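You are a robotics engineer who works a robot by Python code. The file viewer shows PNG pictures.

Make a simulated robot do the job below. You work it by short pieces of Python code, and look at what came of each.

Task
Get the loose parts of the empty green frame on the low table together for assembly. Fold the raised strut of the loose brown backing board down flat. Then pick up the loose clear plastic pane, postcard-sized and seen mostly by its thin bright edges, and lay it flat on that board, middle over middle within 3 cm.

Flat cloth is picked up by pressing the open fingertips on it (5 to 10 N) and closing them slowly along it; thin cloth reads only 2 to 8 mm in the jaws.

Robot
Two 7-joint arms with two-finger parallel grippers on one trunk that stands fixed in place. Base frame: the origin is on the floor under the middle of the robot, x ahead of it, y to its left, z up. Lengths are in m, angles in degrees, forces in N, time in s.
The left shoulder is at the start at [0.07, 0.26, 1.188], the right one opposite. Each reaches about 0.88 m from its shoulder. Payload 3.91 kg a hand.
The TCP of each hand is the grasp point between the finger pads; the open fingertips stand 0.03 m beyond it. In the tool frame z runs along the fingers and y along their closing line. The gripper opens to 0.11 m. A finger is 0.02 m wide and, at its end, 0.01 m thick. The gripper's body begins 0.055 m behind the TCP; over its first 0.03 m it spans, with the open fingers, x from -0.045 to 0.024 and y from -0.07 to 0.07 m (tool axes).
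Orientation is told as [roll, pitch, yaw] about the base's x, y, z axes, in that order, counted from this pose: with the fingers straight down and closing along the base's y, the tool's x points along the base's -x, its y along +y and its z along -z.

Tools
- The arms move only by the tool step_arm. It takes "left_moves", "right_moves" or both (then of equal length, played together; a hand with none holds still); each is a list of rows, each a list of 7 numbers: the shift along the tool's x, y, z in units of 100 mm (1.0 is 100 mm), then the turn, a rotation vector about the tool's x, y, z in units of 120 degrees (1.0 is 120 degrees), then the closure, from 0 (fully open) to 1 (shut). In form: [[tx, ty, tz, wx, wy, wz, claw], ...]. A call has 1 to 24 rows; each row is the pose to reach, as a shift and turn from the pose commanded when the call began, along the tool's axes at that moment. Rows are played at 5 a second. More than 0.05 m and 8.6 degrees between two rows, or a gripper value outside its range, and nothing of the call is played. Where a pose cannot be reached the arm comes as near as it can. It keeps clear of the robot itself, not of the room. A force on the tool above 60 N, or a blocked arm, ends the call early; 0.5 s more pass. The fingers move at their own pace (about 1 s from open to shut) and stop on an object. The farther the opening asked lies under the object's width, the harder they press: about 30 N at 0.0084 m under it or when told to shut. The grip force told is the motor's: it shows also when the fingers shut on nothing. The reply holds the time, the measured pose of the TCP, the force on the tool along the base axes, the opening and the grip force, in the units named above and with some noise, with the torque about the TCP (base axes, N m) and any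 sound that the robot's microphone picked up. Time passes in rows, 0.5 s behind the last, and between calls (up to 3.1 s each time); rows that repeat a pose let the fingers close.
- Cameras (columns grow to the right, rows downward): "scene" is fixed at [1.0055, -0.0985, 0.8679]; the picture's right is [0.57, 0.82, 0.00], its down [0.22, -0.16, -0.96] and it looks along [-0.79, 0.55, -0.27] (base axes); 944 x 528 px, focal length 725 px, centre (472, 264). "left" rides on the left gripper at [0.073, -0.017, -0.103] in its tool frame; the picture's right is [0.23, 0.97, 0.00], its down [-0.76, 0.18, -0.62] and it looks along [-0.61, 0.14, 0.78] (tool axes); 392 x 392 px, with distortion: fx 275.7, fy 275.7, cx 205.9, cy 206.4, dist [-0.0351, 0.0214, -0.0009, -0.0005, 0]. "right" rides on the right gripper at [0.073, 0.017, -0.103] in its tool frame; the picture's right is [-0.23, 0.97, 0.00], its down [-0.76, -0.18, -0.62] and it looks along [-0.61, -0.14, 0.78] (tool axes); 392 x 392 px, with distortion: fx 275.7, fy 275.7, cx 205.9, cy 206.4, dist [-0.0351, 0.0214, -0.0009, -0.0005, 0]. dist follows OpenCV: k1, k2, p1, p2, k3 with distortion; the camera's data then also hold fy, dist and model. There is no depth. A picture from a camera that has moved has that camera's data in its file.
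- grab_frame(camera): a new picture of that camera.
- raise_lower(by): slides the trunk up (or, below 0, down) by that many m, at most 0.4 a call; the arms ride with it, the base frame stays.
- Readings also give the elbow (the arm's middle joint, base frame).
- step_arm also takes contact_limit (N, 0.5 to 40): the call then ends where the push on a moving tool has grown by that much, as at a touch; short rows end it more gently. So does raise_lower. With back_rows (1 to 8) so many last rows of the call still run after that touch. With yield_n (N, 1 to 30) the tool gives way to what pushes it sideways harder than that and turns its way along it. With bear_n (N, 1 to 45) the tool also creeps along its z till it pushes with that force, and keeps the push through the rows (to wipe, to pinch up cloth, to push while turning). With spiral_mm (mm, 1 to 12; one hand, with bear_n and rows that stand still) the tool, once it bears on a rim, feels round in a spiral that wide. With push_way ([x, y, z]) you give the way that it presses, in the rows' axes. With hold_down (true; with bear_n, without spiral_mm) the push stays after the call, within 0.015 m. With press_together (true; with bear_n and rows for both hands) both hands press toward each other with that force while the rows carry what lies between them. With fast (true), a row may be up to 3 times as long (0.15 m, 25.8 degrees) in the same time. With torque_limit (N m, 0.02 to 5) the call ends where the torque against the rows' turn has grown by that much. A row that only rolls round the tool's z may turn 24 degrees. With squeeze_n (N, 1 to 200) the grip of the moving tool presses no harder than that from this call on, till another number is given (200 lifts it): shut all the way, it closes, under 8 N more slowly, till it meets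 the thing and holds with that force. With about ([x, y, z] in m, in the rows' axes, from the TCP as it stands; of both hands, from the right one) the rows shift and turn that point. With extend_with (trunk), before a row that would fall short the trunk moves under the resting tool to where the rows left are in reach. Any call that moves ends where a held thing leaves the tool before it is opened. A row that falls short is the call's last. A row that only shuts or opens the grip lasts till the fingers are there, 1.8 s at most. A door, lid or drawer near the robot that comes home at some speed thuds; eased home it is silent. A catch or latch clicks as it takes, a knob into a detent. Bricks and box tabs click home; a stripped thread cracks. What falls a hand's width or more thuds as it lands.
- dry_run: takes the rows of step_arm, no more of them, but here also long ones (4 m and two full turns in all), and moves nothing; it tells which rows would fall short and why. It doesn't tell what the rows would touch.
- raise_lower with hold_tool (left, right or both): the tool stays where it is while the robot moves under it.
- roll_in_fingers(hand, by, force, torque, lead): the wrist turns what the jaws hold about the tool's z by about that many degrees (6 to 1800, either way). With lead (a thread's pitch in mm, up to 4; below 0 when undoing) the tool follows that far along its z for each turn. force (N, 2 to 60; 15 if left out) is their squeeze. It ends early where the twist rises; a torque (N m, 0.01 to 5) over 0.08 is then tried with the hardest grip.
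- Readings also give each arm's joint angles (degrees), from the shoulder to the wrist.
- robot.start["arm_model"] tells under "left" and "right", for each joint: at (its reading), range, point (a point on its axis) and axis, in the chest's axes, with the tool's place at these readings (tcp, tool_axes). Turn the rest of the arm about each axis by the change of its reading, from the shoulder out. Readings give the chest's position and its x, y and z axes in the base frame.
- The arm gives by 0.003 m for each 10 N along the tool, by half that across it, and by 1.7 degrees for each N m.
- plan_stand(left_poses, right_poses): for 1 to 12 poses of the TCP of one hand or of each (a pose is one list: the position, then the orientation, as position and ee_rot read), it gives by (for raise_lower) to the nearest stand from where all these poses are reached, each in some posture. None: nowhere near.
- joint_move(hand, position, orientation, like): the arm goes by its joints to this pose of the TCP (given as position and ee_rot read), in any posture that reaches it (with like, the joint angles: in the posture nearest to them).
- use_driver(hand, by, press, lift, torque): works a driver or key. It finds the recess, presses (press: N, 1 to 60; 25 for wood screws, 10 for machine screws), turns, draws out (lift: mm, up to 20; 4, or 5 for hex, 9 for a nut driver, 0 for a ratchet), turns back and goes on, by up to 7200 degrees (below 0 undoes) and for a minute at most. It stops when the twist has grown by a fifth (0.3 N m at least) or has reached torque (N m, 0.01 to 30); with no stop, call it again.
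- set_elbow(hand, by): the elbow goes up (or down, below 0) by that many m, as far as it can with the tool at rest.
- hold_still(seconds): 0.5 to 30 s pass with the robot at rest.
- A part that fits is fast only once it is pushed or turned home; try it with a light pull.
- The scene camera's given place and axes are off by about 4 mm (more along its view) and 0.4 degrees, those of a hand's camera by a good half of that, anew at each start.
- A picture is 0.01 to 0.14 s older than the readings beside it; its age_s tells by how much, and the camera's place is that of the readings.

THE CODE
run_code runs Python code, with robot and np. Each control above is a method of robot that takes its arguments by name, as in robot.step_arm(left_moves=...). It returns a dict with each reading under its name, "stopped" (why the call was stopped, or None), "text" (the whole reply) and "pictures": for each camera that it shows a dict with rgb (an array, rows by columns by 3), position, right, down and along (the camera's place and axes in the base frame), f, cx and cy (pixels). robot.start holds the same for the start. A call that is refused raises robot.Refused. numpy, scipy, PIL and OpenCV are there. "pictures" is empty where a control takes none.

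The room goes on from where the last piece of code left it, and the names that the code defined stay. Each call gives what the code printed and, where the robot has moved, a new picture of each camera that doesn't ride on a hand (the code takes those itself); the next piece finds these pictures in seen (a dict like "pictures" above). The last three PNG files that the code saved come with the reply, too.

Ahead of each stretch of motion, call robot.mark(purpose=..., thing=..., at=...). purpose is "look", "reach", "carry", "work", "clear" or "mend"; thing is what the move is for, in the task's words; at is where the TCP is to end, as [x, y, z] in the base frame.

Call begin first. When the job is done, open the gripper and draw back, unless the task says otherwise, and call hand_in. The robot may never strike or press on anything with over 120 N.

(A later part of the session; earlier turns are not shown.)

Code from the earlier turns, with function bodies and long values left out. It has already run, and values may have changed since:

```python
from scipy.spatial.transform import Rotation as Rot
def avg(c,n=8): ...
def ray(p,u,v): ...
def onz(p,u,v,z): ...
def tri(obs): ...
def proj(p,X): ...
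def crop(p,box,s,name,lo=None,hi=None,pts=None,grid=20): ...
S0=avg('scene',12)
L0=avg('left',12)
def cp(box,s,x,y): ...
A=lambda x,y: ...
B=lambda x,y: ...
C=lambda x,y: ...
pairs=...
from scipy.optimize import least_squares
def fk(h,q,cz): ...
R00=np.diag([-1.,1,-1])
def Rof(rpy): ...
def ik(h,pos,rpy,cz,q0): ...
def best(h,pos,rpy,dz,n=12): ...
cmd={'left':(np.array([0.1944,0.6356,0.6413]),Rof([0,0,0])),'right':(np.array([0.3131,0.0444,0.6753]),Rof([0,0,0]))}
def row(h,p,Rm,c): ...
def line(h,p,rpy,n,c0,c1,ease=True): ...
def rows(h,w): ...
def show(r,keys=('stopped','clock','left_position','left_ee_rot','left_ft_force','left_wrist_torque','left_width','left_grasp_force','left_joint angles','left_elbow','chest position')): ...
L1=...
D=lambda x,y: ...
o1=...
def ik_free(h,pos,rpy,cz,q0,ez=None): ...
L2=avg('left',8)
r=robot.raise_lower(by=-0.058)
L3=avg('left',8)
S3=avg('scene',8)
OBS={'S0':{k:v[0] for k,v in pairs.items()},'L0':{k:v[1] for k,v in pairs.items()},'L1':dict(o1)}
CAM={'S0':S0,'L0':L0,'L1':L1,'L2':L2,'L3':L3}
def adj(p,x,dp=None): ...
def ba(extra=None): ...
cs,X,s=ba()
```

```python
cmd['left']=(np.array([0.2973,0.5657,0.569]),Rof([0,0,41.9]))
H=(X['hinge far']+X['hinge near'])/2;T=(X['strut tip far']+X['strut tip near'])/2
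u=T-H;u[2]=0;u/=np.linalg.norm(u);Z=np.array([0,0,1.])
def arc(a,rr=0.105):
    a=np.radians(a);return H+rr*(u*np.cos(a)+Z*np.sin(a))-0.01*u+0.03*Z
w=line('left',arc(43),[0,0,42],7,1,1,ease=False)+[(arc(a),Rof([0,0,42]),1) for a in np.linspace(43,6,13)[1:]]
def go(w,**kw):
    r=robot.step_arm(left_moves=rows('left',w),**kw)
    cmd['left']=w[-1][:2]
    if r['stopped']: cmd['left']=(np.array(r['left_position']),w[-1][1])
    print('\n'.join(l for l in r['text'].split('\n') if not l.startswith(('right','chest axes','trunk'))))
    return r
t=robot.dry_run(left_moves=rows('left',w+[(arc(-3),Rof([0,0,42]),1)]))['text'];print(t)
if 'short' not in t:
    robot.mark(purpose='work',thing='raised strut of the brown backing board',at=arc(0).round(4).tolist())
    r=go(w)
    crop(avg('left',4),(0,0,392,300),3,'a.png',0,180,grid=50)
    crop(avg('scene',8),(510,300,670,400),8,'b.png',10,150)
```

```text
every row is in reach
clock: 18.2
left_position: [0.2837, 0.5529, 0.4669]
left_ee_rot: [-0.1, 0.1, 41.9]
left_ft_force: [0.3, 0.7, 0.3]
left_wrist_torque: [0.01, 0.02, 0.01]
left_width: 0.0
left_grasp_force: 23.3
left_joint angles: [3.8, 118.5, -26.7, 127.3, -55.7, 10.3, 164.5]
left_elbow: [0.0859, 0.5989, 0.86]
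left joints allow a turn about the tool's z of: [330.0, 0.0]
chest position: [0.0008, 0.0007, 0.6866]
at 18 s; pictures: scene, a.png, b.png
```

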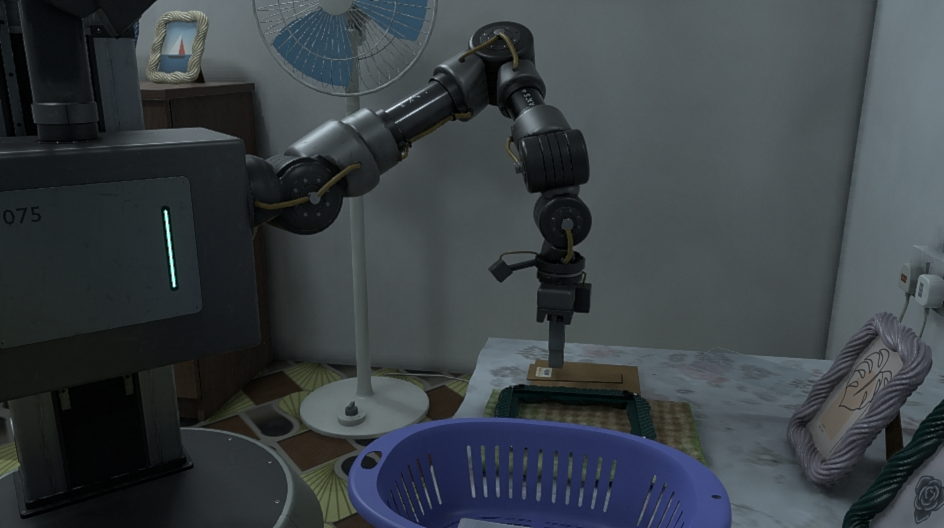

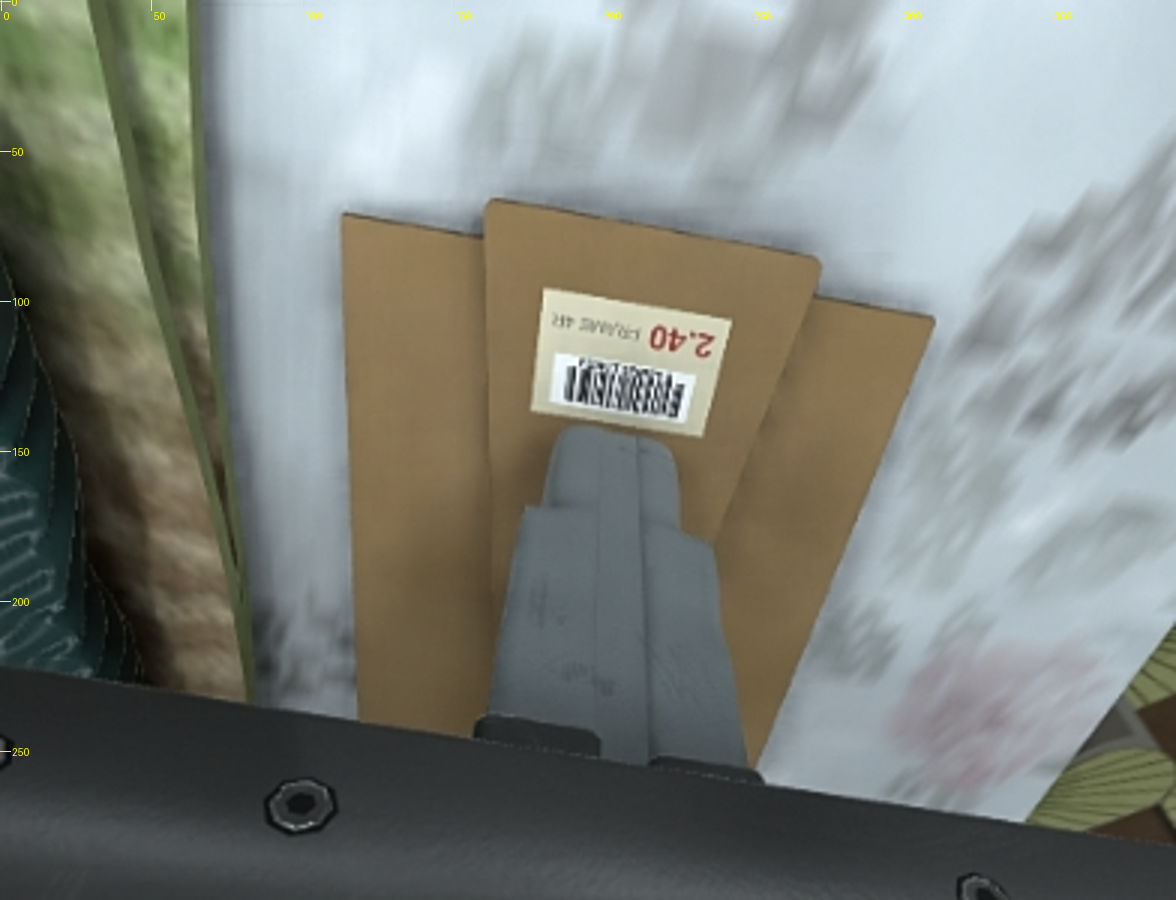

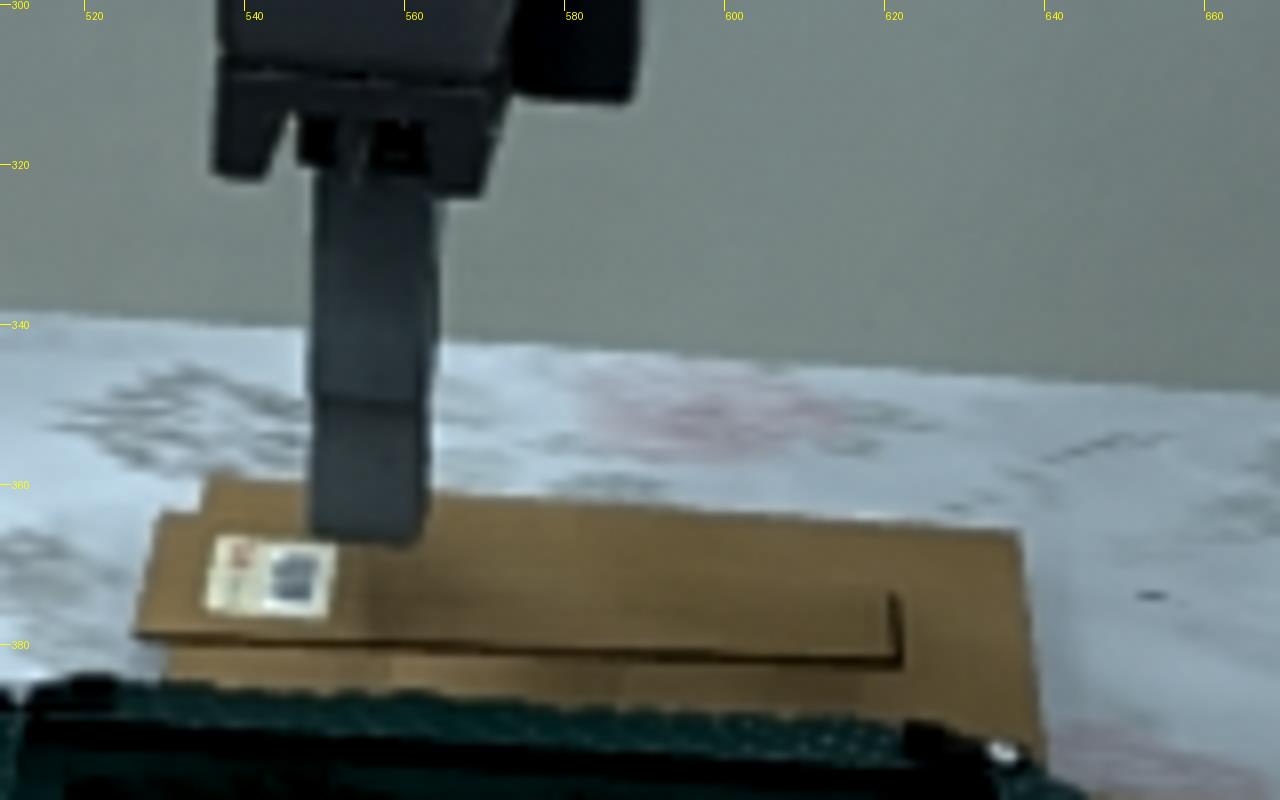

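```python
L4=avg('left',6);S4=avg('scene',8)
aS=lambda p:adj(p,s.x[:6]);aL=lambda p:adj(p,s.x[6:12])
for nm,a,b in [('tip far',B(160,512),D(822,265)),('tip near',B(135,630),D(484,206)),('board fl',B(207,477),D(936,319))]:
    print(nm,tri([(aS(S4),*a),(aL(L4),*b)]))
for z in [0.423,0.425,0.427,0.43]:
    print(z,np.linalg.norm(onz(aL(L4),*D(822,265),z)-onz(aL(L4),*D(484,206),z)),np.linalg.norm(onz(aL(L4),*D(936,319),z)-onz(aL(L4),*D(342,214),z)))
print(np.linalg.norm(X['strut tip far']-X['strut tip near']),np.linalg.norm(X['board far-left']-X['board near-left']))
```

```text
tip far (array([0.23610899, 0.54374411, 0.42588352]), [np.float64(0.00014541364422106815), np.float64(0.00014541364422099895)])
tip near (array([0.27641177, 0.50451916, 0.42748603]), [np.float64(0.00023927633197031858), np.float64(0.00023927633197041718)])
board fl (array([0.22363297, 0.56503964, 0.42311359]), [np.float64(0.00030031150997770714), np.float64(0.00030031150997786885)])
0.423 0.05761998532721521 0.10364860675824296
0.425 0.056841104462714905 0.10224753183644864
0.427 0.056062223598214514 0.1008464569146543
0.43 0.054893902301464036 0.09874484453196289
0.0552518071378225 0.101928237143327
at 18 s; pictures: none, as the robot has not moved
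```

```python
pn=np.array([X['pane '+k] for k in 'cdef']);pc=pn.mean(0)
d=(pn[2]+pn[3]-pn[0]-pn[1]);yawp=np.degrees(np.arctan2(d[1],d[0]));print(pc,yawp)
def bez(pts,rpy,n,cl):
    p0,R_=cmd['left'];rv=Rot.from_matrix(R_.T@Rof(rpy)).as_rotvec();out=[]
    for i in range(1,n+1):
        t=i/n;t=0.5*t+0.5*(3*t*t-2*t**3)
        q=[p0]+[np.array(a,float) for a in pts]
        while len(q)>1: q=[a*(1-t)+b*t for a,b in zip(q,q[1:])]
        out.append((q[0],R_@Rot.from_rotvec(rv*t).as_matrix(),cl(i)))
    return out
tg=[pc[0],pc[1],0.485]
w=bez([[0.30,0.58,0.52],[0.41,0.77,0.51],tg],[0,0,yawp],14,lambda i:max(0,1-i/8))
t=robot.dry_run(left_moves=rows('left',w+[(np.array([pc[0],pc[1],0.445]),Rof([0,0,yawp]),0)]))['text'];print(t)
if 'short' not in t:
    robot.mark(purpose='reach',thing='clear plastic pane',at=[round(pc[0],4),round(pc[1],4),0.451])
    r=go(w)
    L5=avg('left',12);crop(L5,(0,0,392,300),3,'a.png',40,180,grid=50,pts=proj(aL(L5),pn))
    S5=avg('scene',12);crop(S5,(660,290,840,410),7,'b.png',40,150)
```

```text
[0.43217544 0.8013475  0.42281521] 11.309919381107928
every row is in reach
clock: 21.4
left_position: [0.4303, 0.8029, 0.4851]
left_ee_rot: [-0.1, 0.1, 11.5]
left_ft_force: [0.8, 0.6, 0.0]
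left_wrist_torque: [0.02, 0.0, 0.03]
left_width: 0.1101
left_grasp_force: 0.0
left_joint angles: [-58.2, 126.3, -9.7, 43.1, -35.0, 61.5, 107.1]
left_elbow: [0.2757, 0.5694, 0.7717]
left joints allow a turn about the tool's z of: [350.0, -80.0]
chest position: [0.0007, 0.0005, 0.6868]
at 21 s; pictures: scene, a.png, b.png
```

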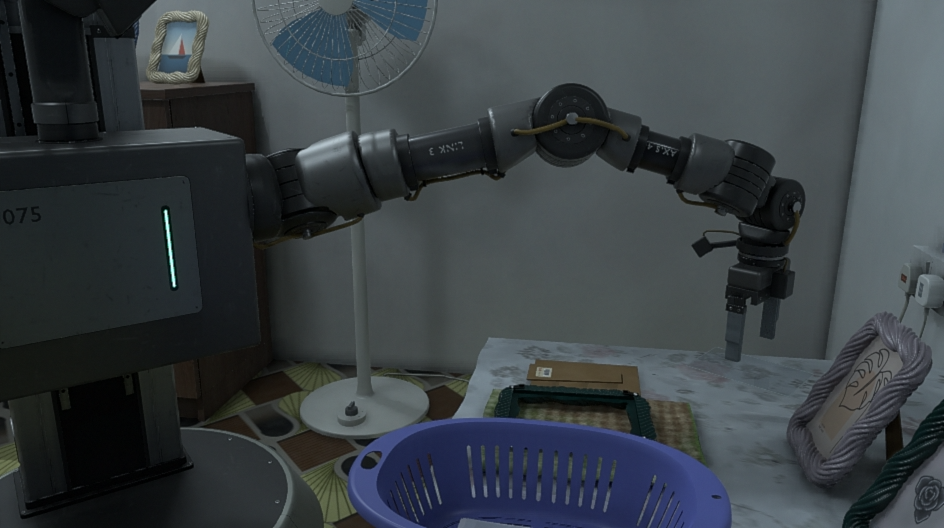

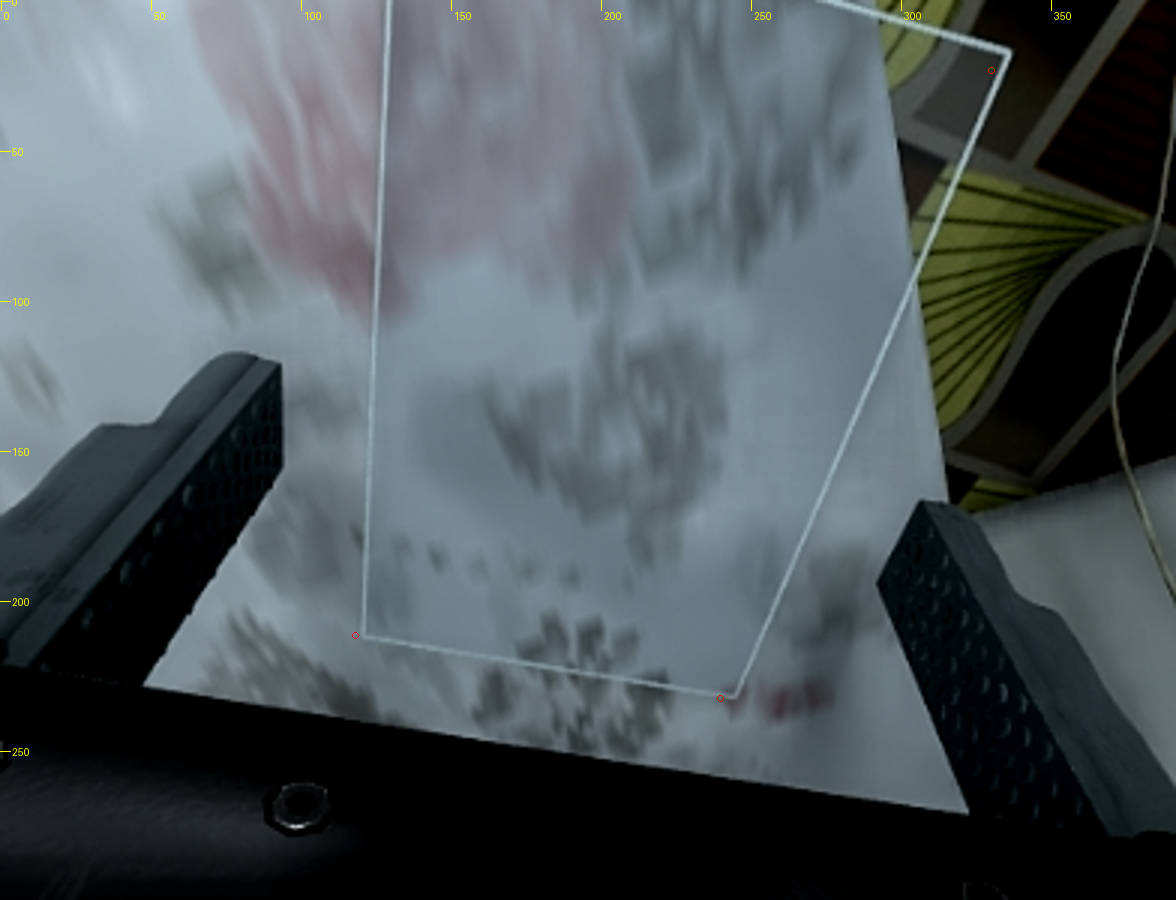

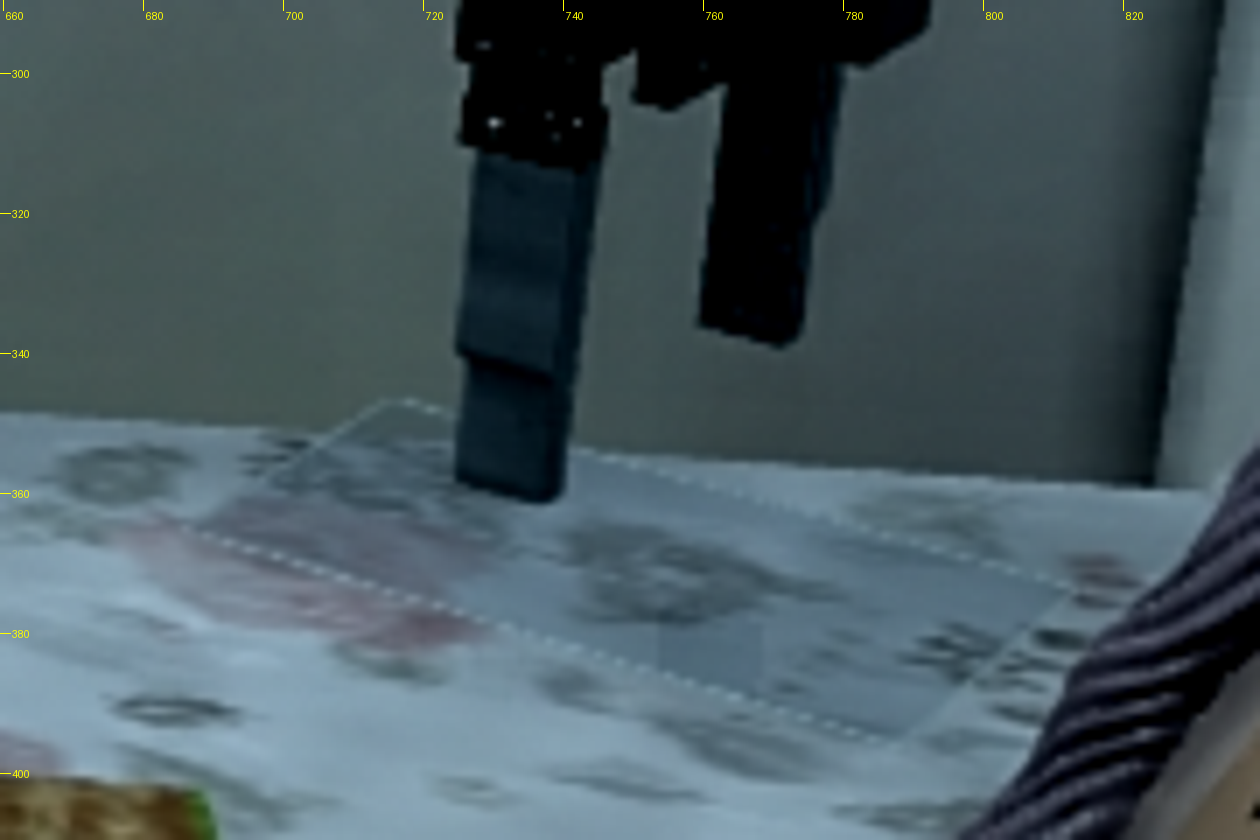

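```python
camT=dict(L5);camT.update(position=np.array([0.073,-0.017,-0.103]),right=R00.T@L0['right'],down=R00.T@L0['down'],along=R00.T@L0['along'])
for nm,c in [('raw',camT),('adj',aL(camT))]:
    print(nm,'fingers',[onz(c,*D(*a),0.03).round(4).tolist() for a in [(281,364),(283,465),(920,501),(877,583)]])
    for z in [0.062,0.064]:
        print(z,[onz(c,*D(*a),z)[:2].round(4).tolist() for a in [(388,2),(376,300),(364,637),(736,697),(1009,52),(822,1)]])
OBS['L5']={'pane d':D(1009,52),'pane e':D(736,697),'pane f':D(364,637)};CAM['L5']=L5
cs2,X2,s2=ba();print(s2.cost,s2.x[:12].round(4))
for k in 'cdef': print(X2['pane '+k].round(4))
print(cmd['left'][0], L5['position']-Rof([-0.1,0.1,11.5])@np.array([0.073,-0.017,-0.103]), L0['position']-R00@np.array([0.073,-0.017,-0.103]))
```

```text
raw fingers [[0.01, -0.0598, 0.03], [-0.0091, -0.0598, 0.03], [0.01, 0.055, 0.03], [-0.0092, 0.055, 0.03]]
0.062 [[0.0605, -0.0523], [0.0123, -0.0517], [-0.0754, -0.0504], [-0.0739, 0.0504], [0.0773, 0.0486], [0.0766, 0.0158]]
0.064 [[0.0603, -0.0527], [0.0115, -0.0521], [-0.0772, -0.0508], [-0.0757, 0.0512], [0.0774, 0.0494], [0.0766, 0.0162]]
adj fingers [[0.0079, -0.0595, 0.03], [-0.0113, -0.0595, 0.03], [0.0078, 0.0557, 0.03], [-0.0115, 0.0556, 0.03]]
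0.062 [[0.0586, -0.0519], [0.0103, -0.0513], [-0.0776, -0.0501], [-0.0762, 0.051], [0.0754, 0.0494], [0.0746, 0.0164]]
0.064 [[0.0585, -0.0523], [0.0095, -0.0517], [-0.0794, -0.0505], [-0.078, 0.0518], [0.0755, 0.0502], [0.0747, 0.0168]]
31.420742075743046 [ 0.0025  0.002  -0.0005 -0.0002 -0.0014 -0.0039 -0.0003  0.0031  0.0017
 -0.0002  0.0023  0.0003]
[0.3682 0.7381 0.4252]
[0.3478 0.8361 0.4253]
[0.4934 0.8672 0.4253]
[0.5144 0.7702 0.4253]
[0.43217544 0.8013475  0.485     ] [0.42940477 0.80400052 0.48484323] [0.1956 0.6364 0.6418]
at 21 s; pictures: none, as the robot has not moved
```

```python
p0,R_=cmd['left'];yg=yawp+0.75
pg=p0+R_@np.array([0.0005,0.0011,0])
zs=list(np.linspace(0.485,0.457,7)[1:])+list(np.arange(0.456,0.4455,-0.001))
w=[(np.array([pg[0],pg[1],z]),Rof([0,0,yg]),0) for z in zs]
r=go(w,contact_limit=2.5);print(r['stopped'])
L6=avg('left',8);crop(L6,(0,0,392,300),3,'a.png',20,180,grid=50)
S6=avg('scene',8);crop(S6,(660,300,840,410),7,'b.png',30,150)
```

```text
clock: 25.2
left_position: [0.4309, 0.8026, 0.4496]
left_ee_rot: [0.0, 0.1, 12.1]
left_ft_force: [-0.4, 0.3, 1.2]
left_wrist_torque: [0.02, 0.0, -0.01]
left_width: 0.11
left_grasp_force: 0.1
left_joint angles: [-62.9, 124.7, -5.6, 43.0, -33.1, 58.4, 109.3]
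left_elbow: [0.2745, 0.5751, 0.7574]
left joints allow a turn about the tool's z of: [340.0, -70.0]
chest position: [0.0007, 0.0005, 0.6867]
stopped in row 16 (left hand): the force on the tool changed by as much as was asked; the commanded pose now lies on the row's line, as far along as the tool got
stopped in row 16 (left hand): the force on the tool changed by as much as was asked; the commanded pose now lies on the row's line, as far along as the tool got
at 25 s; pictures: scene, a.png, b.png
```

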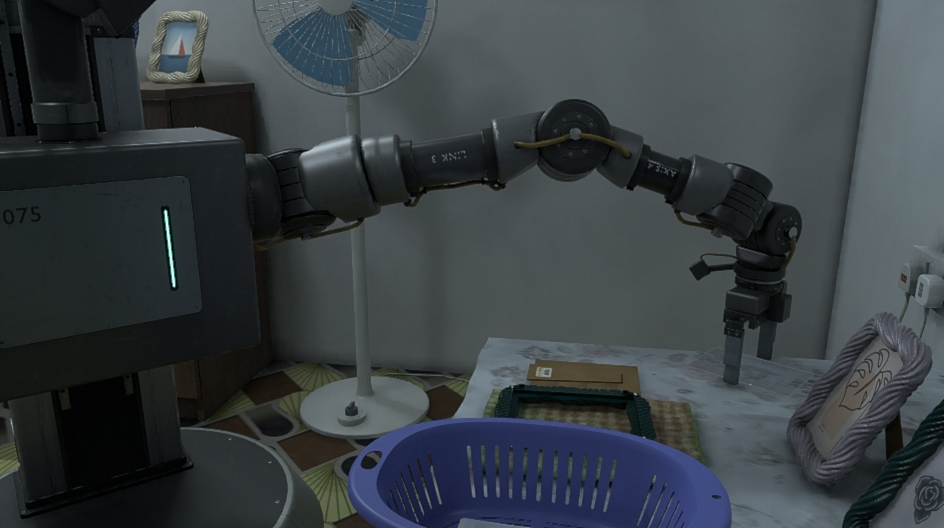

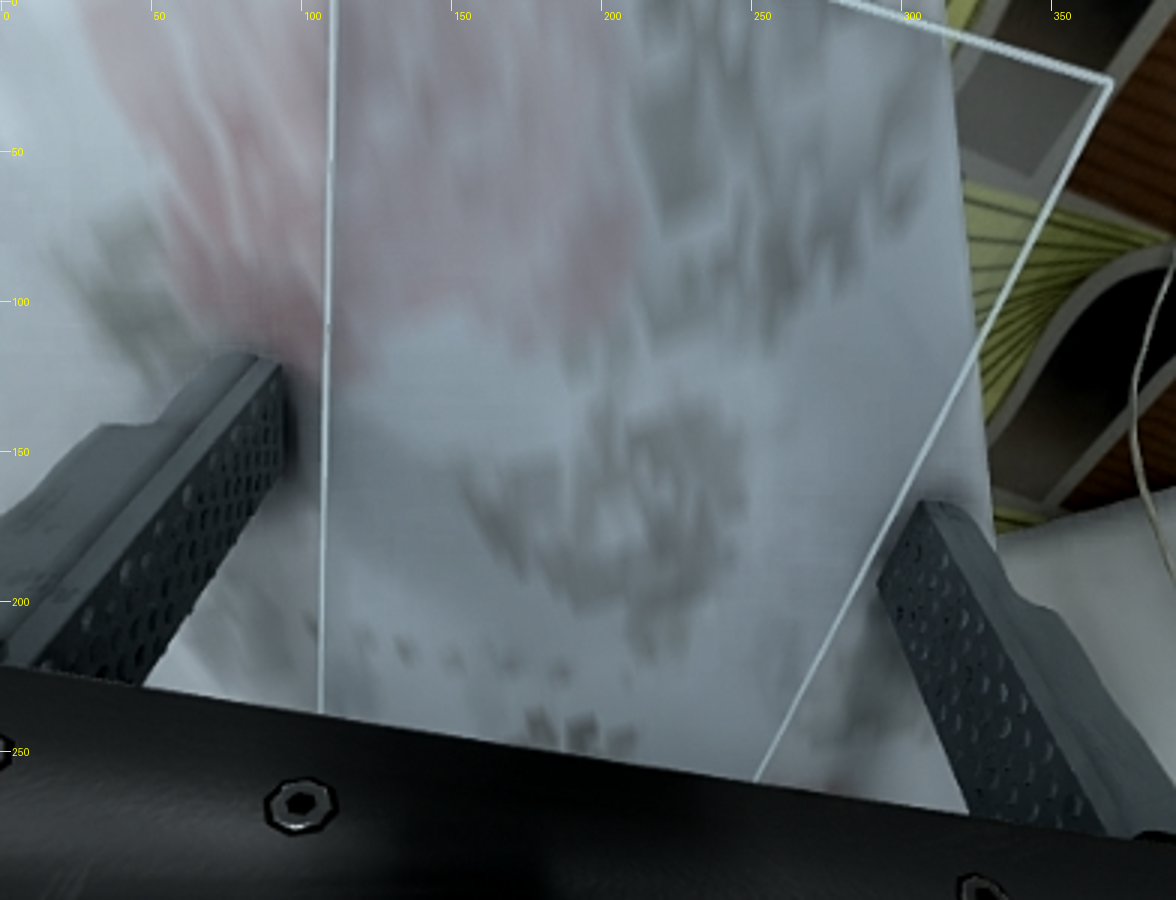

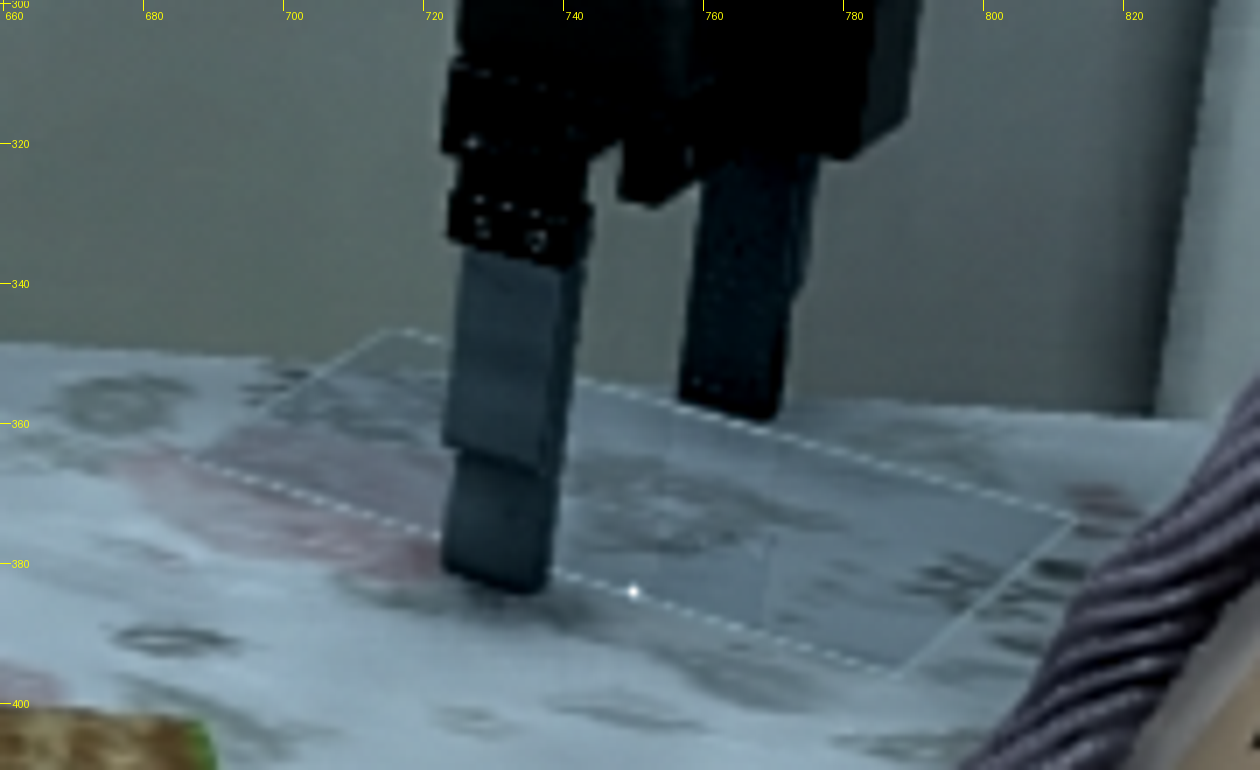

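```python
cmd['left']=(np.array([pg[0],pg[1],0.4494]),Rof([0,0,yg]))
w=[(np.array([pg[0],pg[1],0.4489]),Rof([0,0,yg]),1.0)]*5
r=go(w,squeeze_n=6)
L7=avg('left',8);crop(L7,(0,0,392,300),3,'a.png',20,180,grid=50)
S7=avg('scene',8);crop(S7,(660,300,840,410),7,'b.png',30,150)
```

```text
clock: 27.1
left_position: [0.4305, 0.8025, 0.4493]
left_ee_rot: [0.0, 0.1, 12.1]
left_ft_force: [-0.9, -0.1, 0.3]
left_mean force: [-0.33, -0.06, 0.79]
left_wrist_torque: [0.04, -0.02, 0.0]
left_width: 0.1016
left_grasp_force: 8.2
left_joint angles: [-63.0, 124.8, -5.6, 43.0, -33.1, 58.4, 109.4]
left_elbow: [0.2739, 0.5721, 0.7581]
left joints allow a turn about the tool's z of: [340.0, -70.0]
chest position: [0.0007, 0.0005, 0.6867]
at 27 s; pictures: scene, a.png, b.png
```

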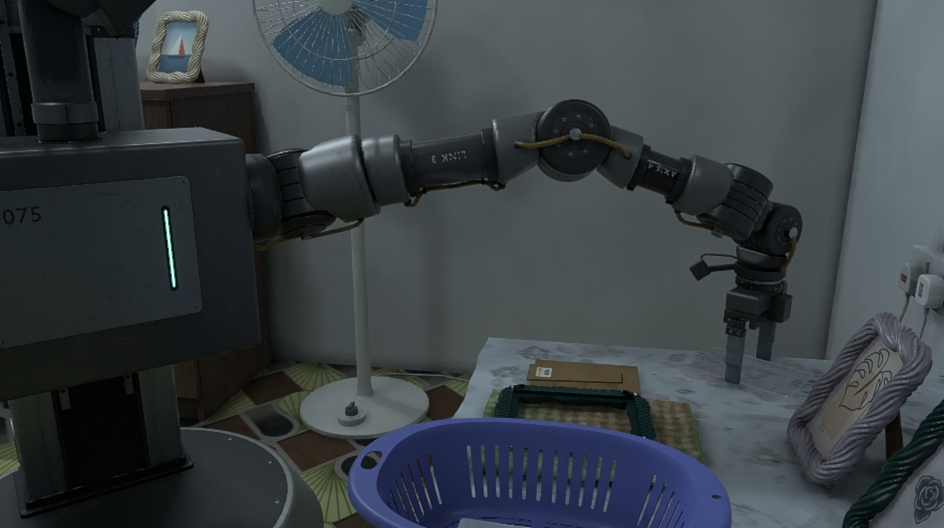

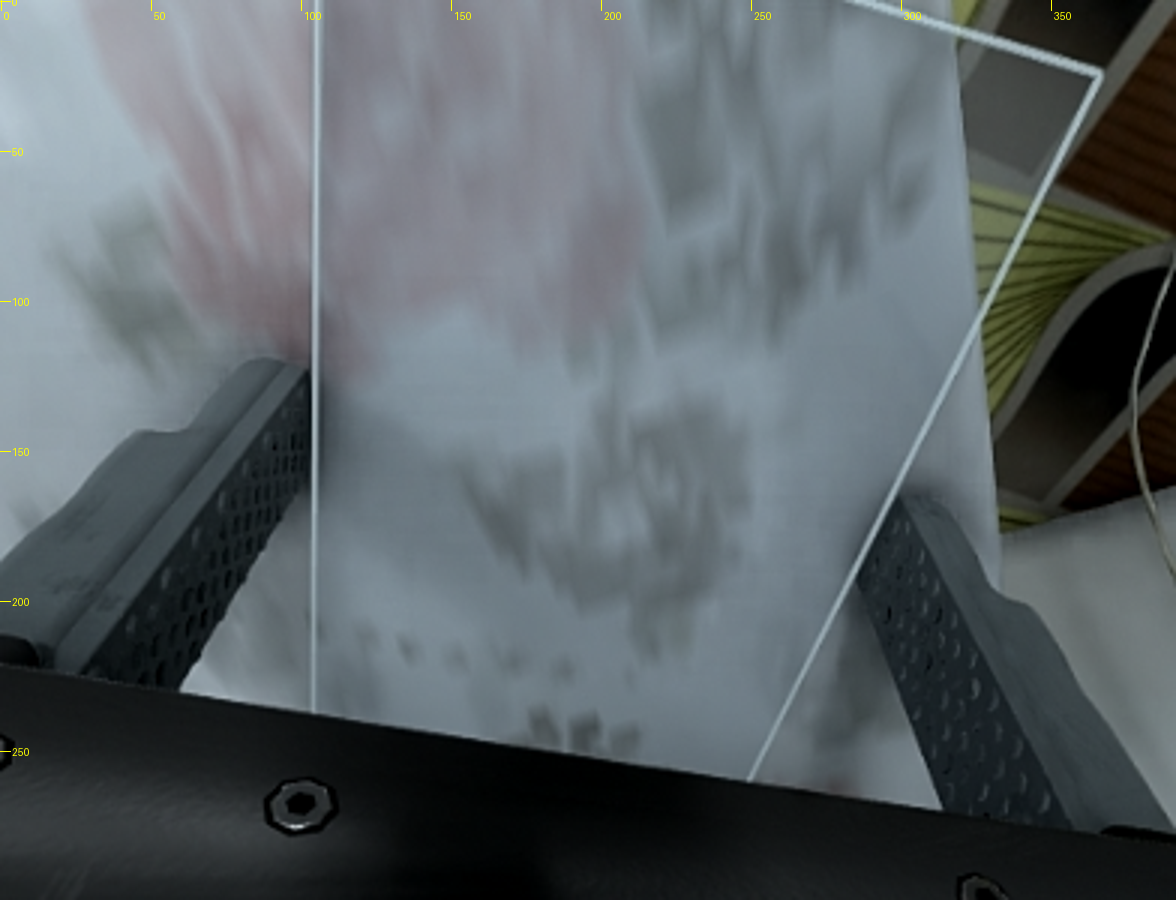

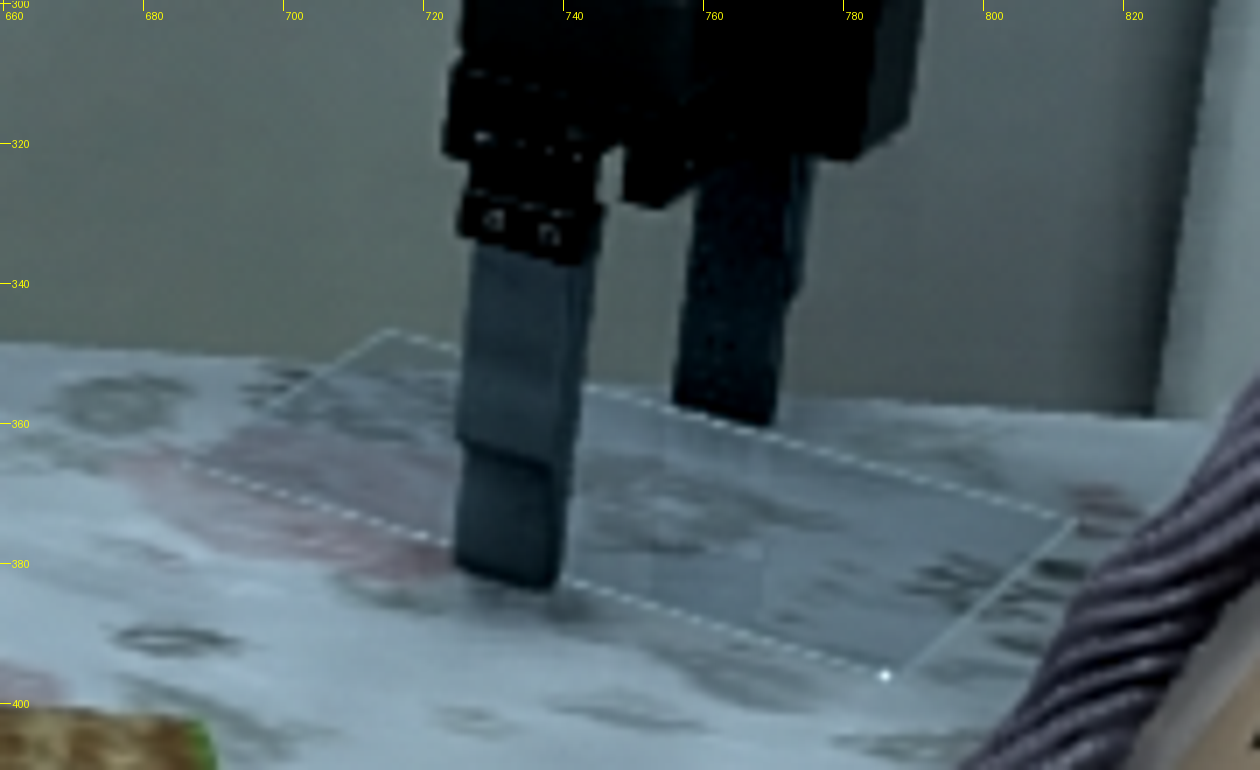

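```python
bd=np.array([X['board '+k] for k in ['far-left','far-right','near-right','near-left']]);bc=bd.mean(0);print(bc)
robot.mark(purpose='carry',thing='clear plastic pane',at=[round(bc[0],4),round(bc[1],4),0.455])
w=[(np.array([pg[0]-0.47*dd,pg[1]-0.88*dd,0.4489+dz]),Rof([0,0,yg]),1.0) for dz,dd in [(.002,0),(.006,0),(.012,0),(.019,0.001),(.025,0.003),(.029,0.006)]]
r=go(w)
L8=avg('left',6);crop(L8,(0,0,392,300),3,'a.png',20,180,grid=50)
S8=avg('scene',8);crop(S8,(660,290,840,410),7,'b.png',30,150)
```

```text
[0.31414604 0.58192053 0.42393666]
clock: 28.7
left_position: [0.4272, 0.7971, 0.4779]
left_ee_rot: [0.0, 0.1, 12.1]
left_ft_force: [0.0, -1.0, -0.3]
left_wrist_torque: [0.01, -0.01, -0.02]
left_width: 0.1016
left_grasp_force: 8.8
left_joint angles: [-57.1, 125.8, -8.7, 45.7, -36.4, 58.6, 107.3]
left_elbow: [0.2704, 0.5676, 0.7782]
left joints allow a turn about the tool's z of: [350.0, -80.0]
chest position: [0.0008, 0.0006, 0.6867]
at 29 s; pictures: scene, a.png, b.png
```

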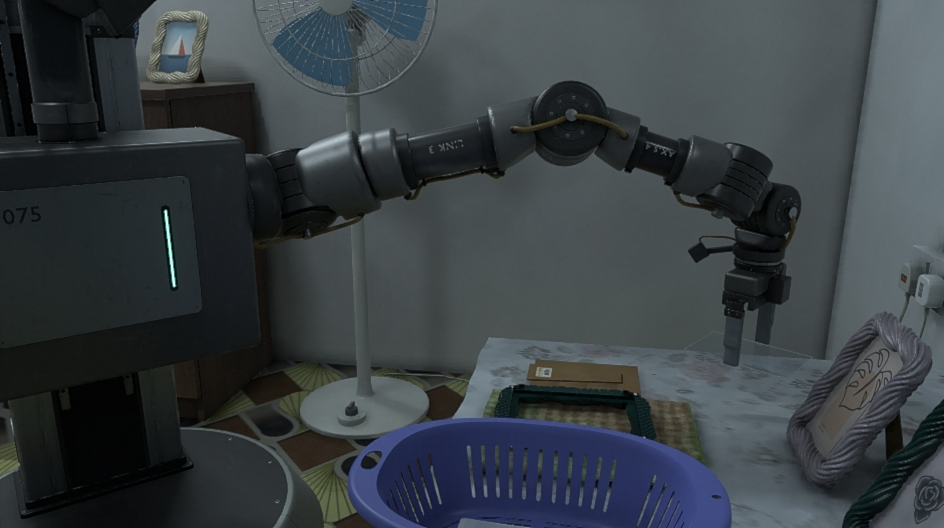

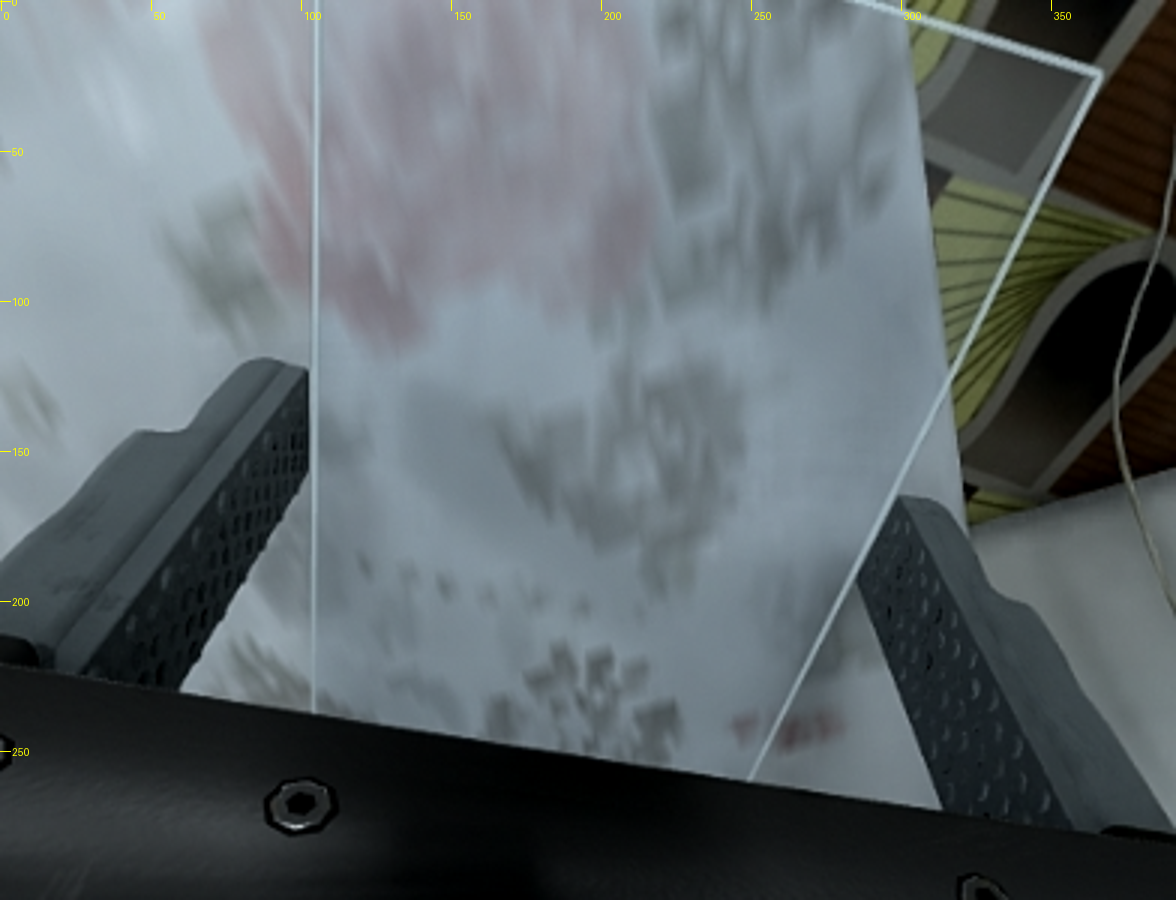

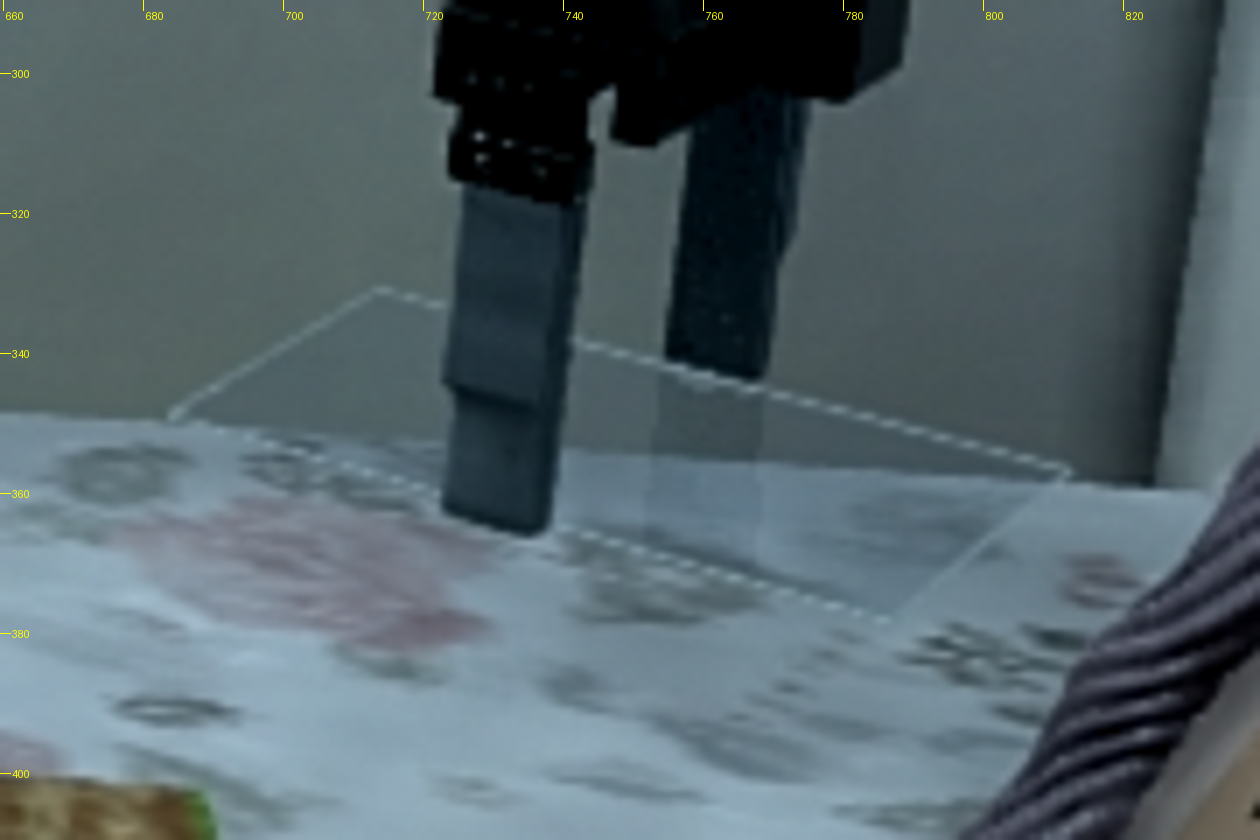

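```python
d=bd[1]+bd[2]-bd[0]-bd[3];yb=np.degrees(np.arctan2(d[1],d[0]));print(yb)
w=bez([[0.41,0.76,0.487],[0.32,0.60,0.487],[bc[0],bc[1],0.468]],[0,0,yb],18,lambda i:1.0)
t=robot.dry_run(left_moves=rows('left',w+[(np.array([bc[0],bc[1],0.452]),Rof([0,0,yb]),1)]))['text'];print(t)
if 'short' not in t:
    r=go(w)
    L9=avg('left',6);crop(L9,(0,0,392,300),3,'a.png',20,180,grid=50)
    S9=avg('scene',8);crop(S9,(510,300,670,400),8,'b.png',10,150)
```

```text
45.352645415516555
every row is in reach
clock: 32.6
left_position: [0.3133, 0.5817, 0.4695]
left_ee_rot: [0.2, 0.1, 45.6]
left_ft_force: [0.4, 0.0, 0.3]
left_wrist_torque: [0.0, 0.03, 0.0]
left_width: 0.1016
left_grasp_force: 8.3
left_joint angles: [0.7, 114.3, -19.6, 117.8, -62.4, 13.1, 162.1]
left_elbow: [0.0956, 0.6088, 0.8331]
left joints allow a turn about the tool's z of: [340.0, -10.0]
chest position: [0.0007, 0.0006, 0.6869]
at 33 s; pictures: scene, a.png, b.png
```

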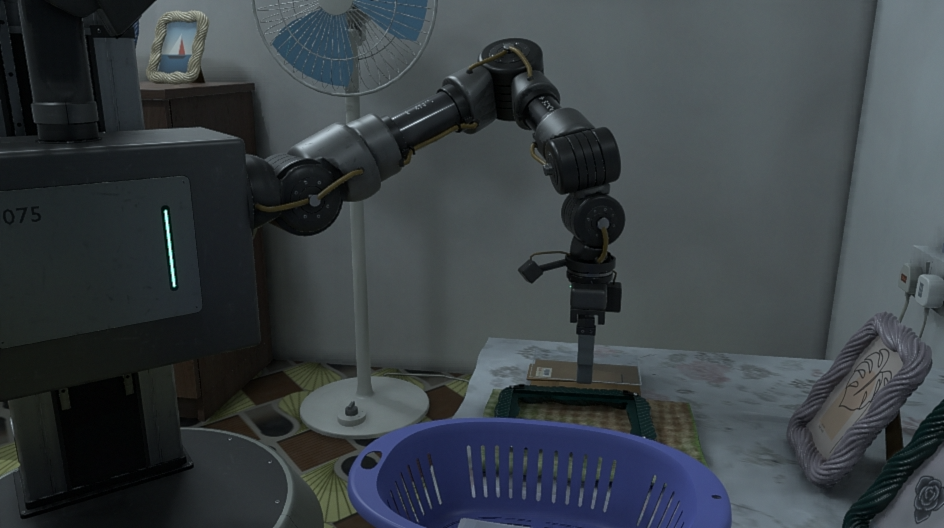

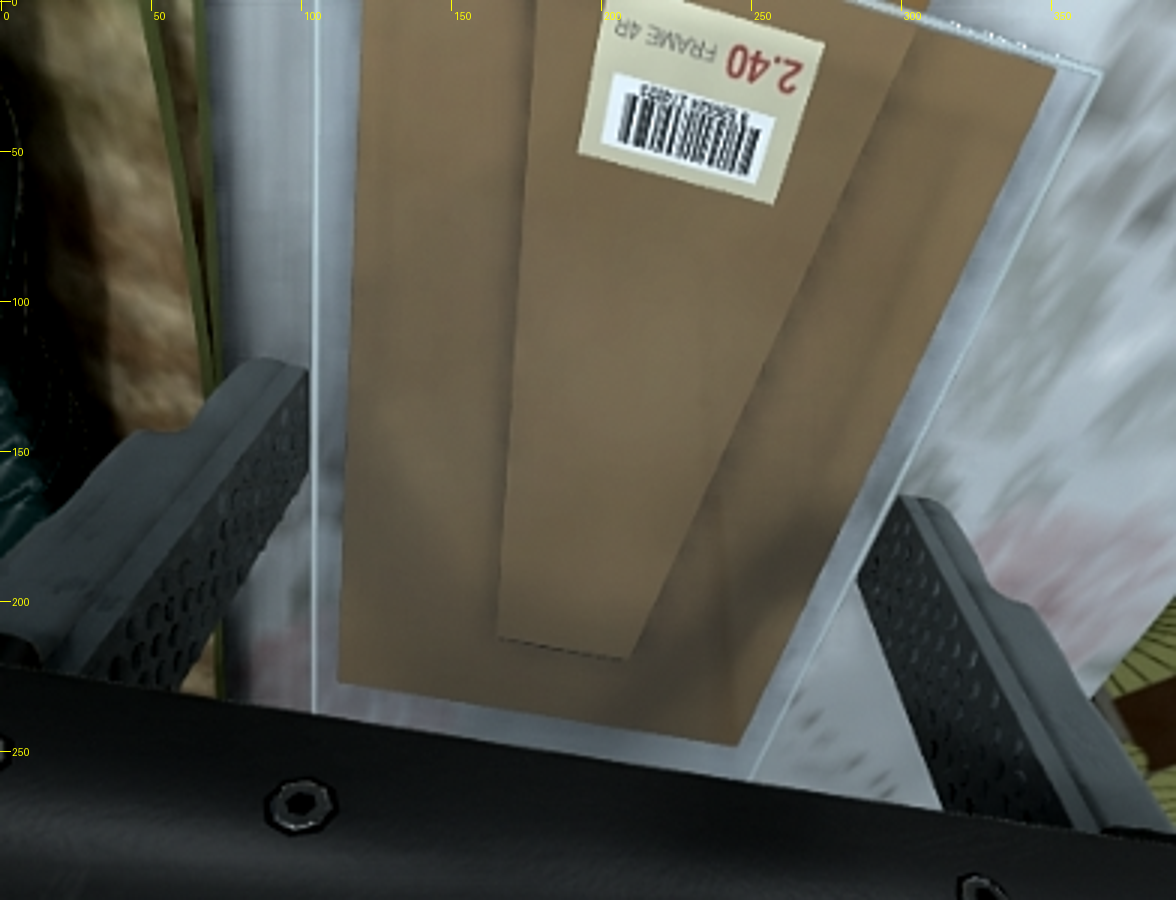

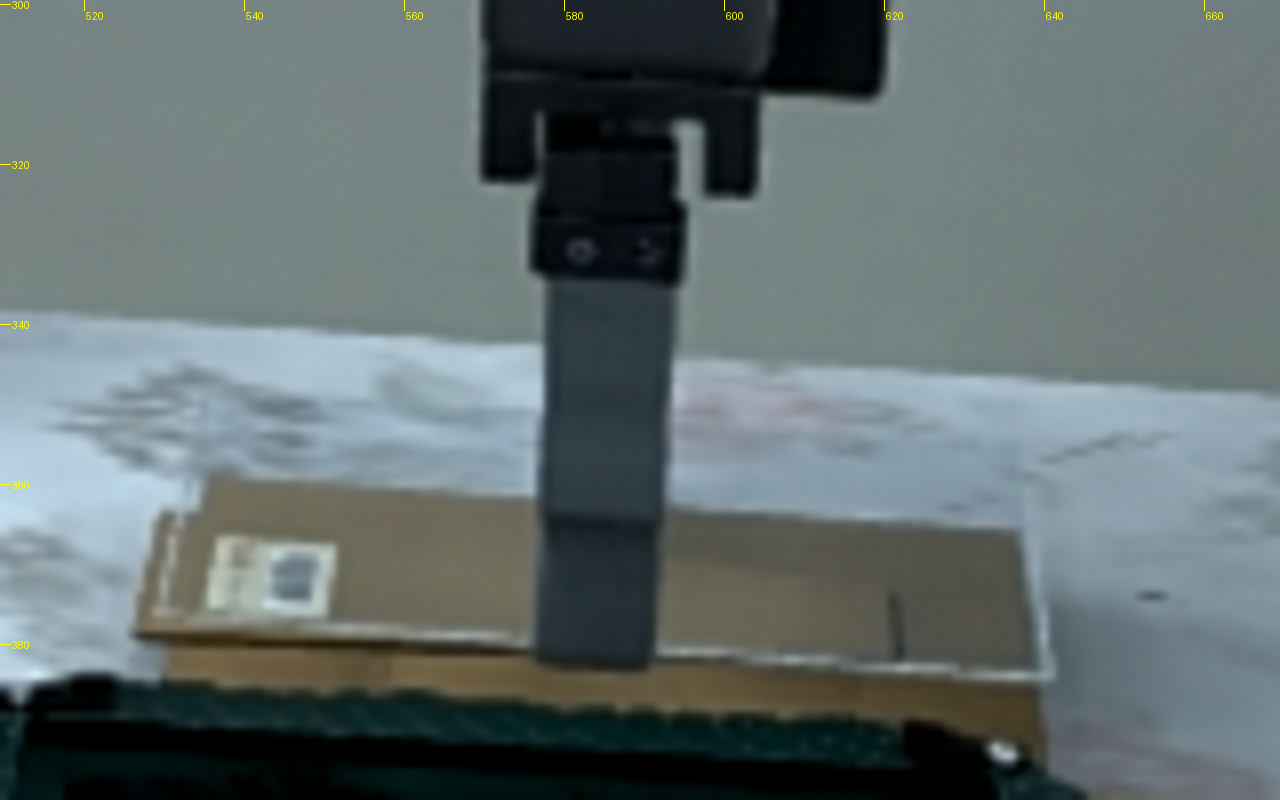

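```python
zs=[0.465,0.462,0.4595,0.458,0.457,0.456,0.455,0.454,0.453,0.452]
w=[(np.array([bc[0],bc[1],z]),Rof([0,0,yb]),1.0) for z in zs]
r=go(w,contact_limit=2.0)
L10=avg('left',6);crop(L10,(0,0,392,300),3,'a.png',20,180,grid=50)
S10=avg('scene',8);crop(S10,(510,300,670,400),8,'b.png',10,150)
```

```text
clock: 35.4
left_position: [0.3148, 0.5824, 0.4548]
left_ee_rot: [0.2, 0.1, 45.6]
left_ft_force: [0.6, 0.2, 0.7]
left_wrist_torque: [0.01, 0.03, -0.02]
left_width: 0.1016
left_grasp_force: 8.3
left_joint angles: [-1.1, 112.6, -19.2, 117.3, -62.0, 11.2, 161.9]
left_elbow: [0.1013, 0.6152, 0.8213]
left joints allow a turn about the tool's z of: [340.0, -10.0]
chest position: [0.0006, 0.0005, 0.6868]
stopped in row 10 (left hand): the force on the tool changed by as much as was asked; the commanded pose now lies on the row's line, as far along as the tool got
at 35 s; pictures: scene, a.png, b.png
```

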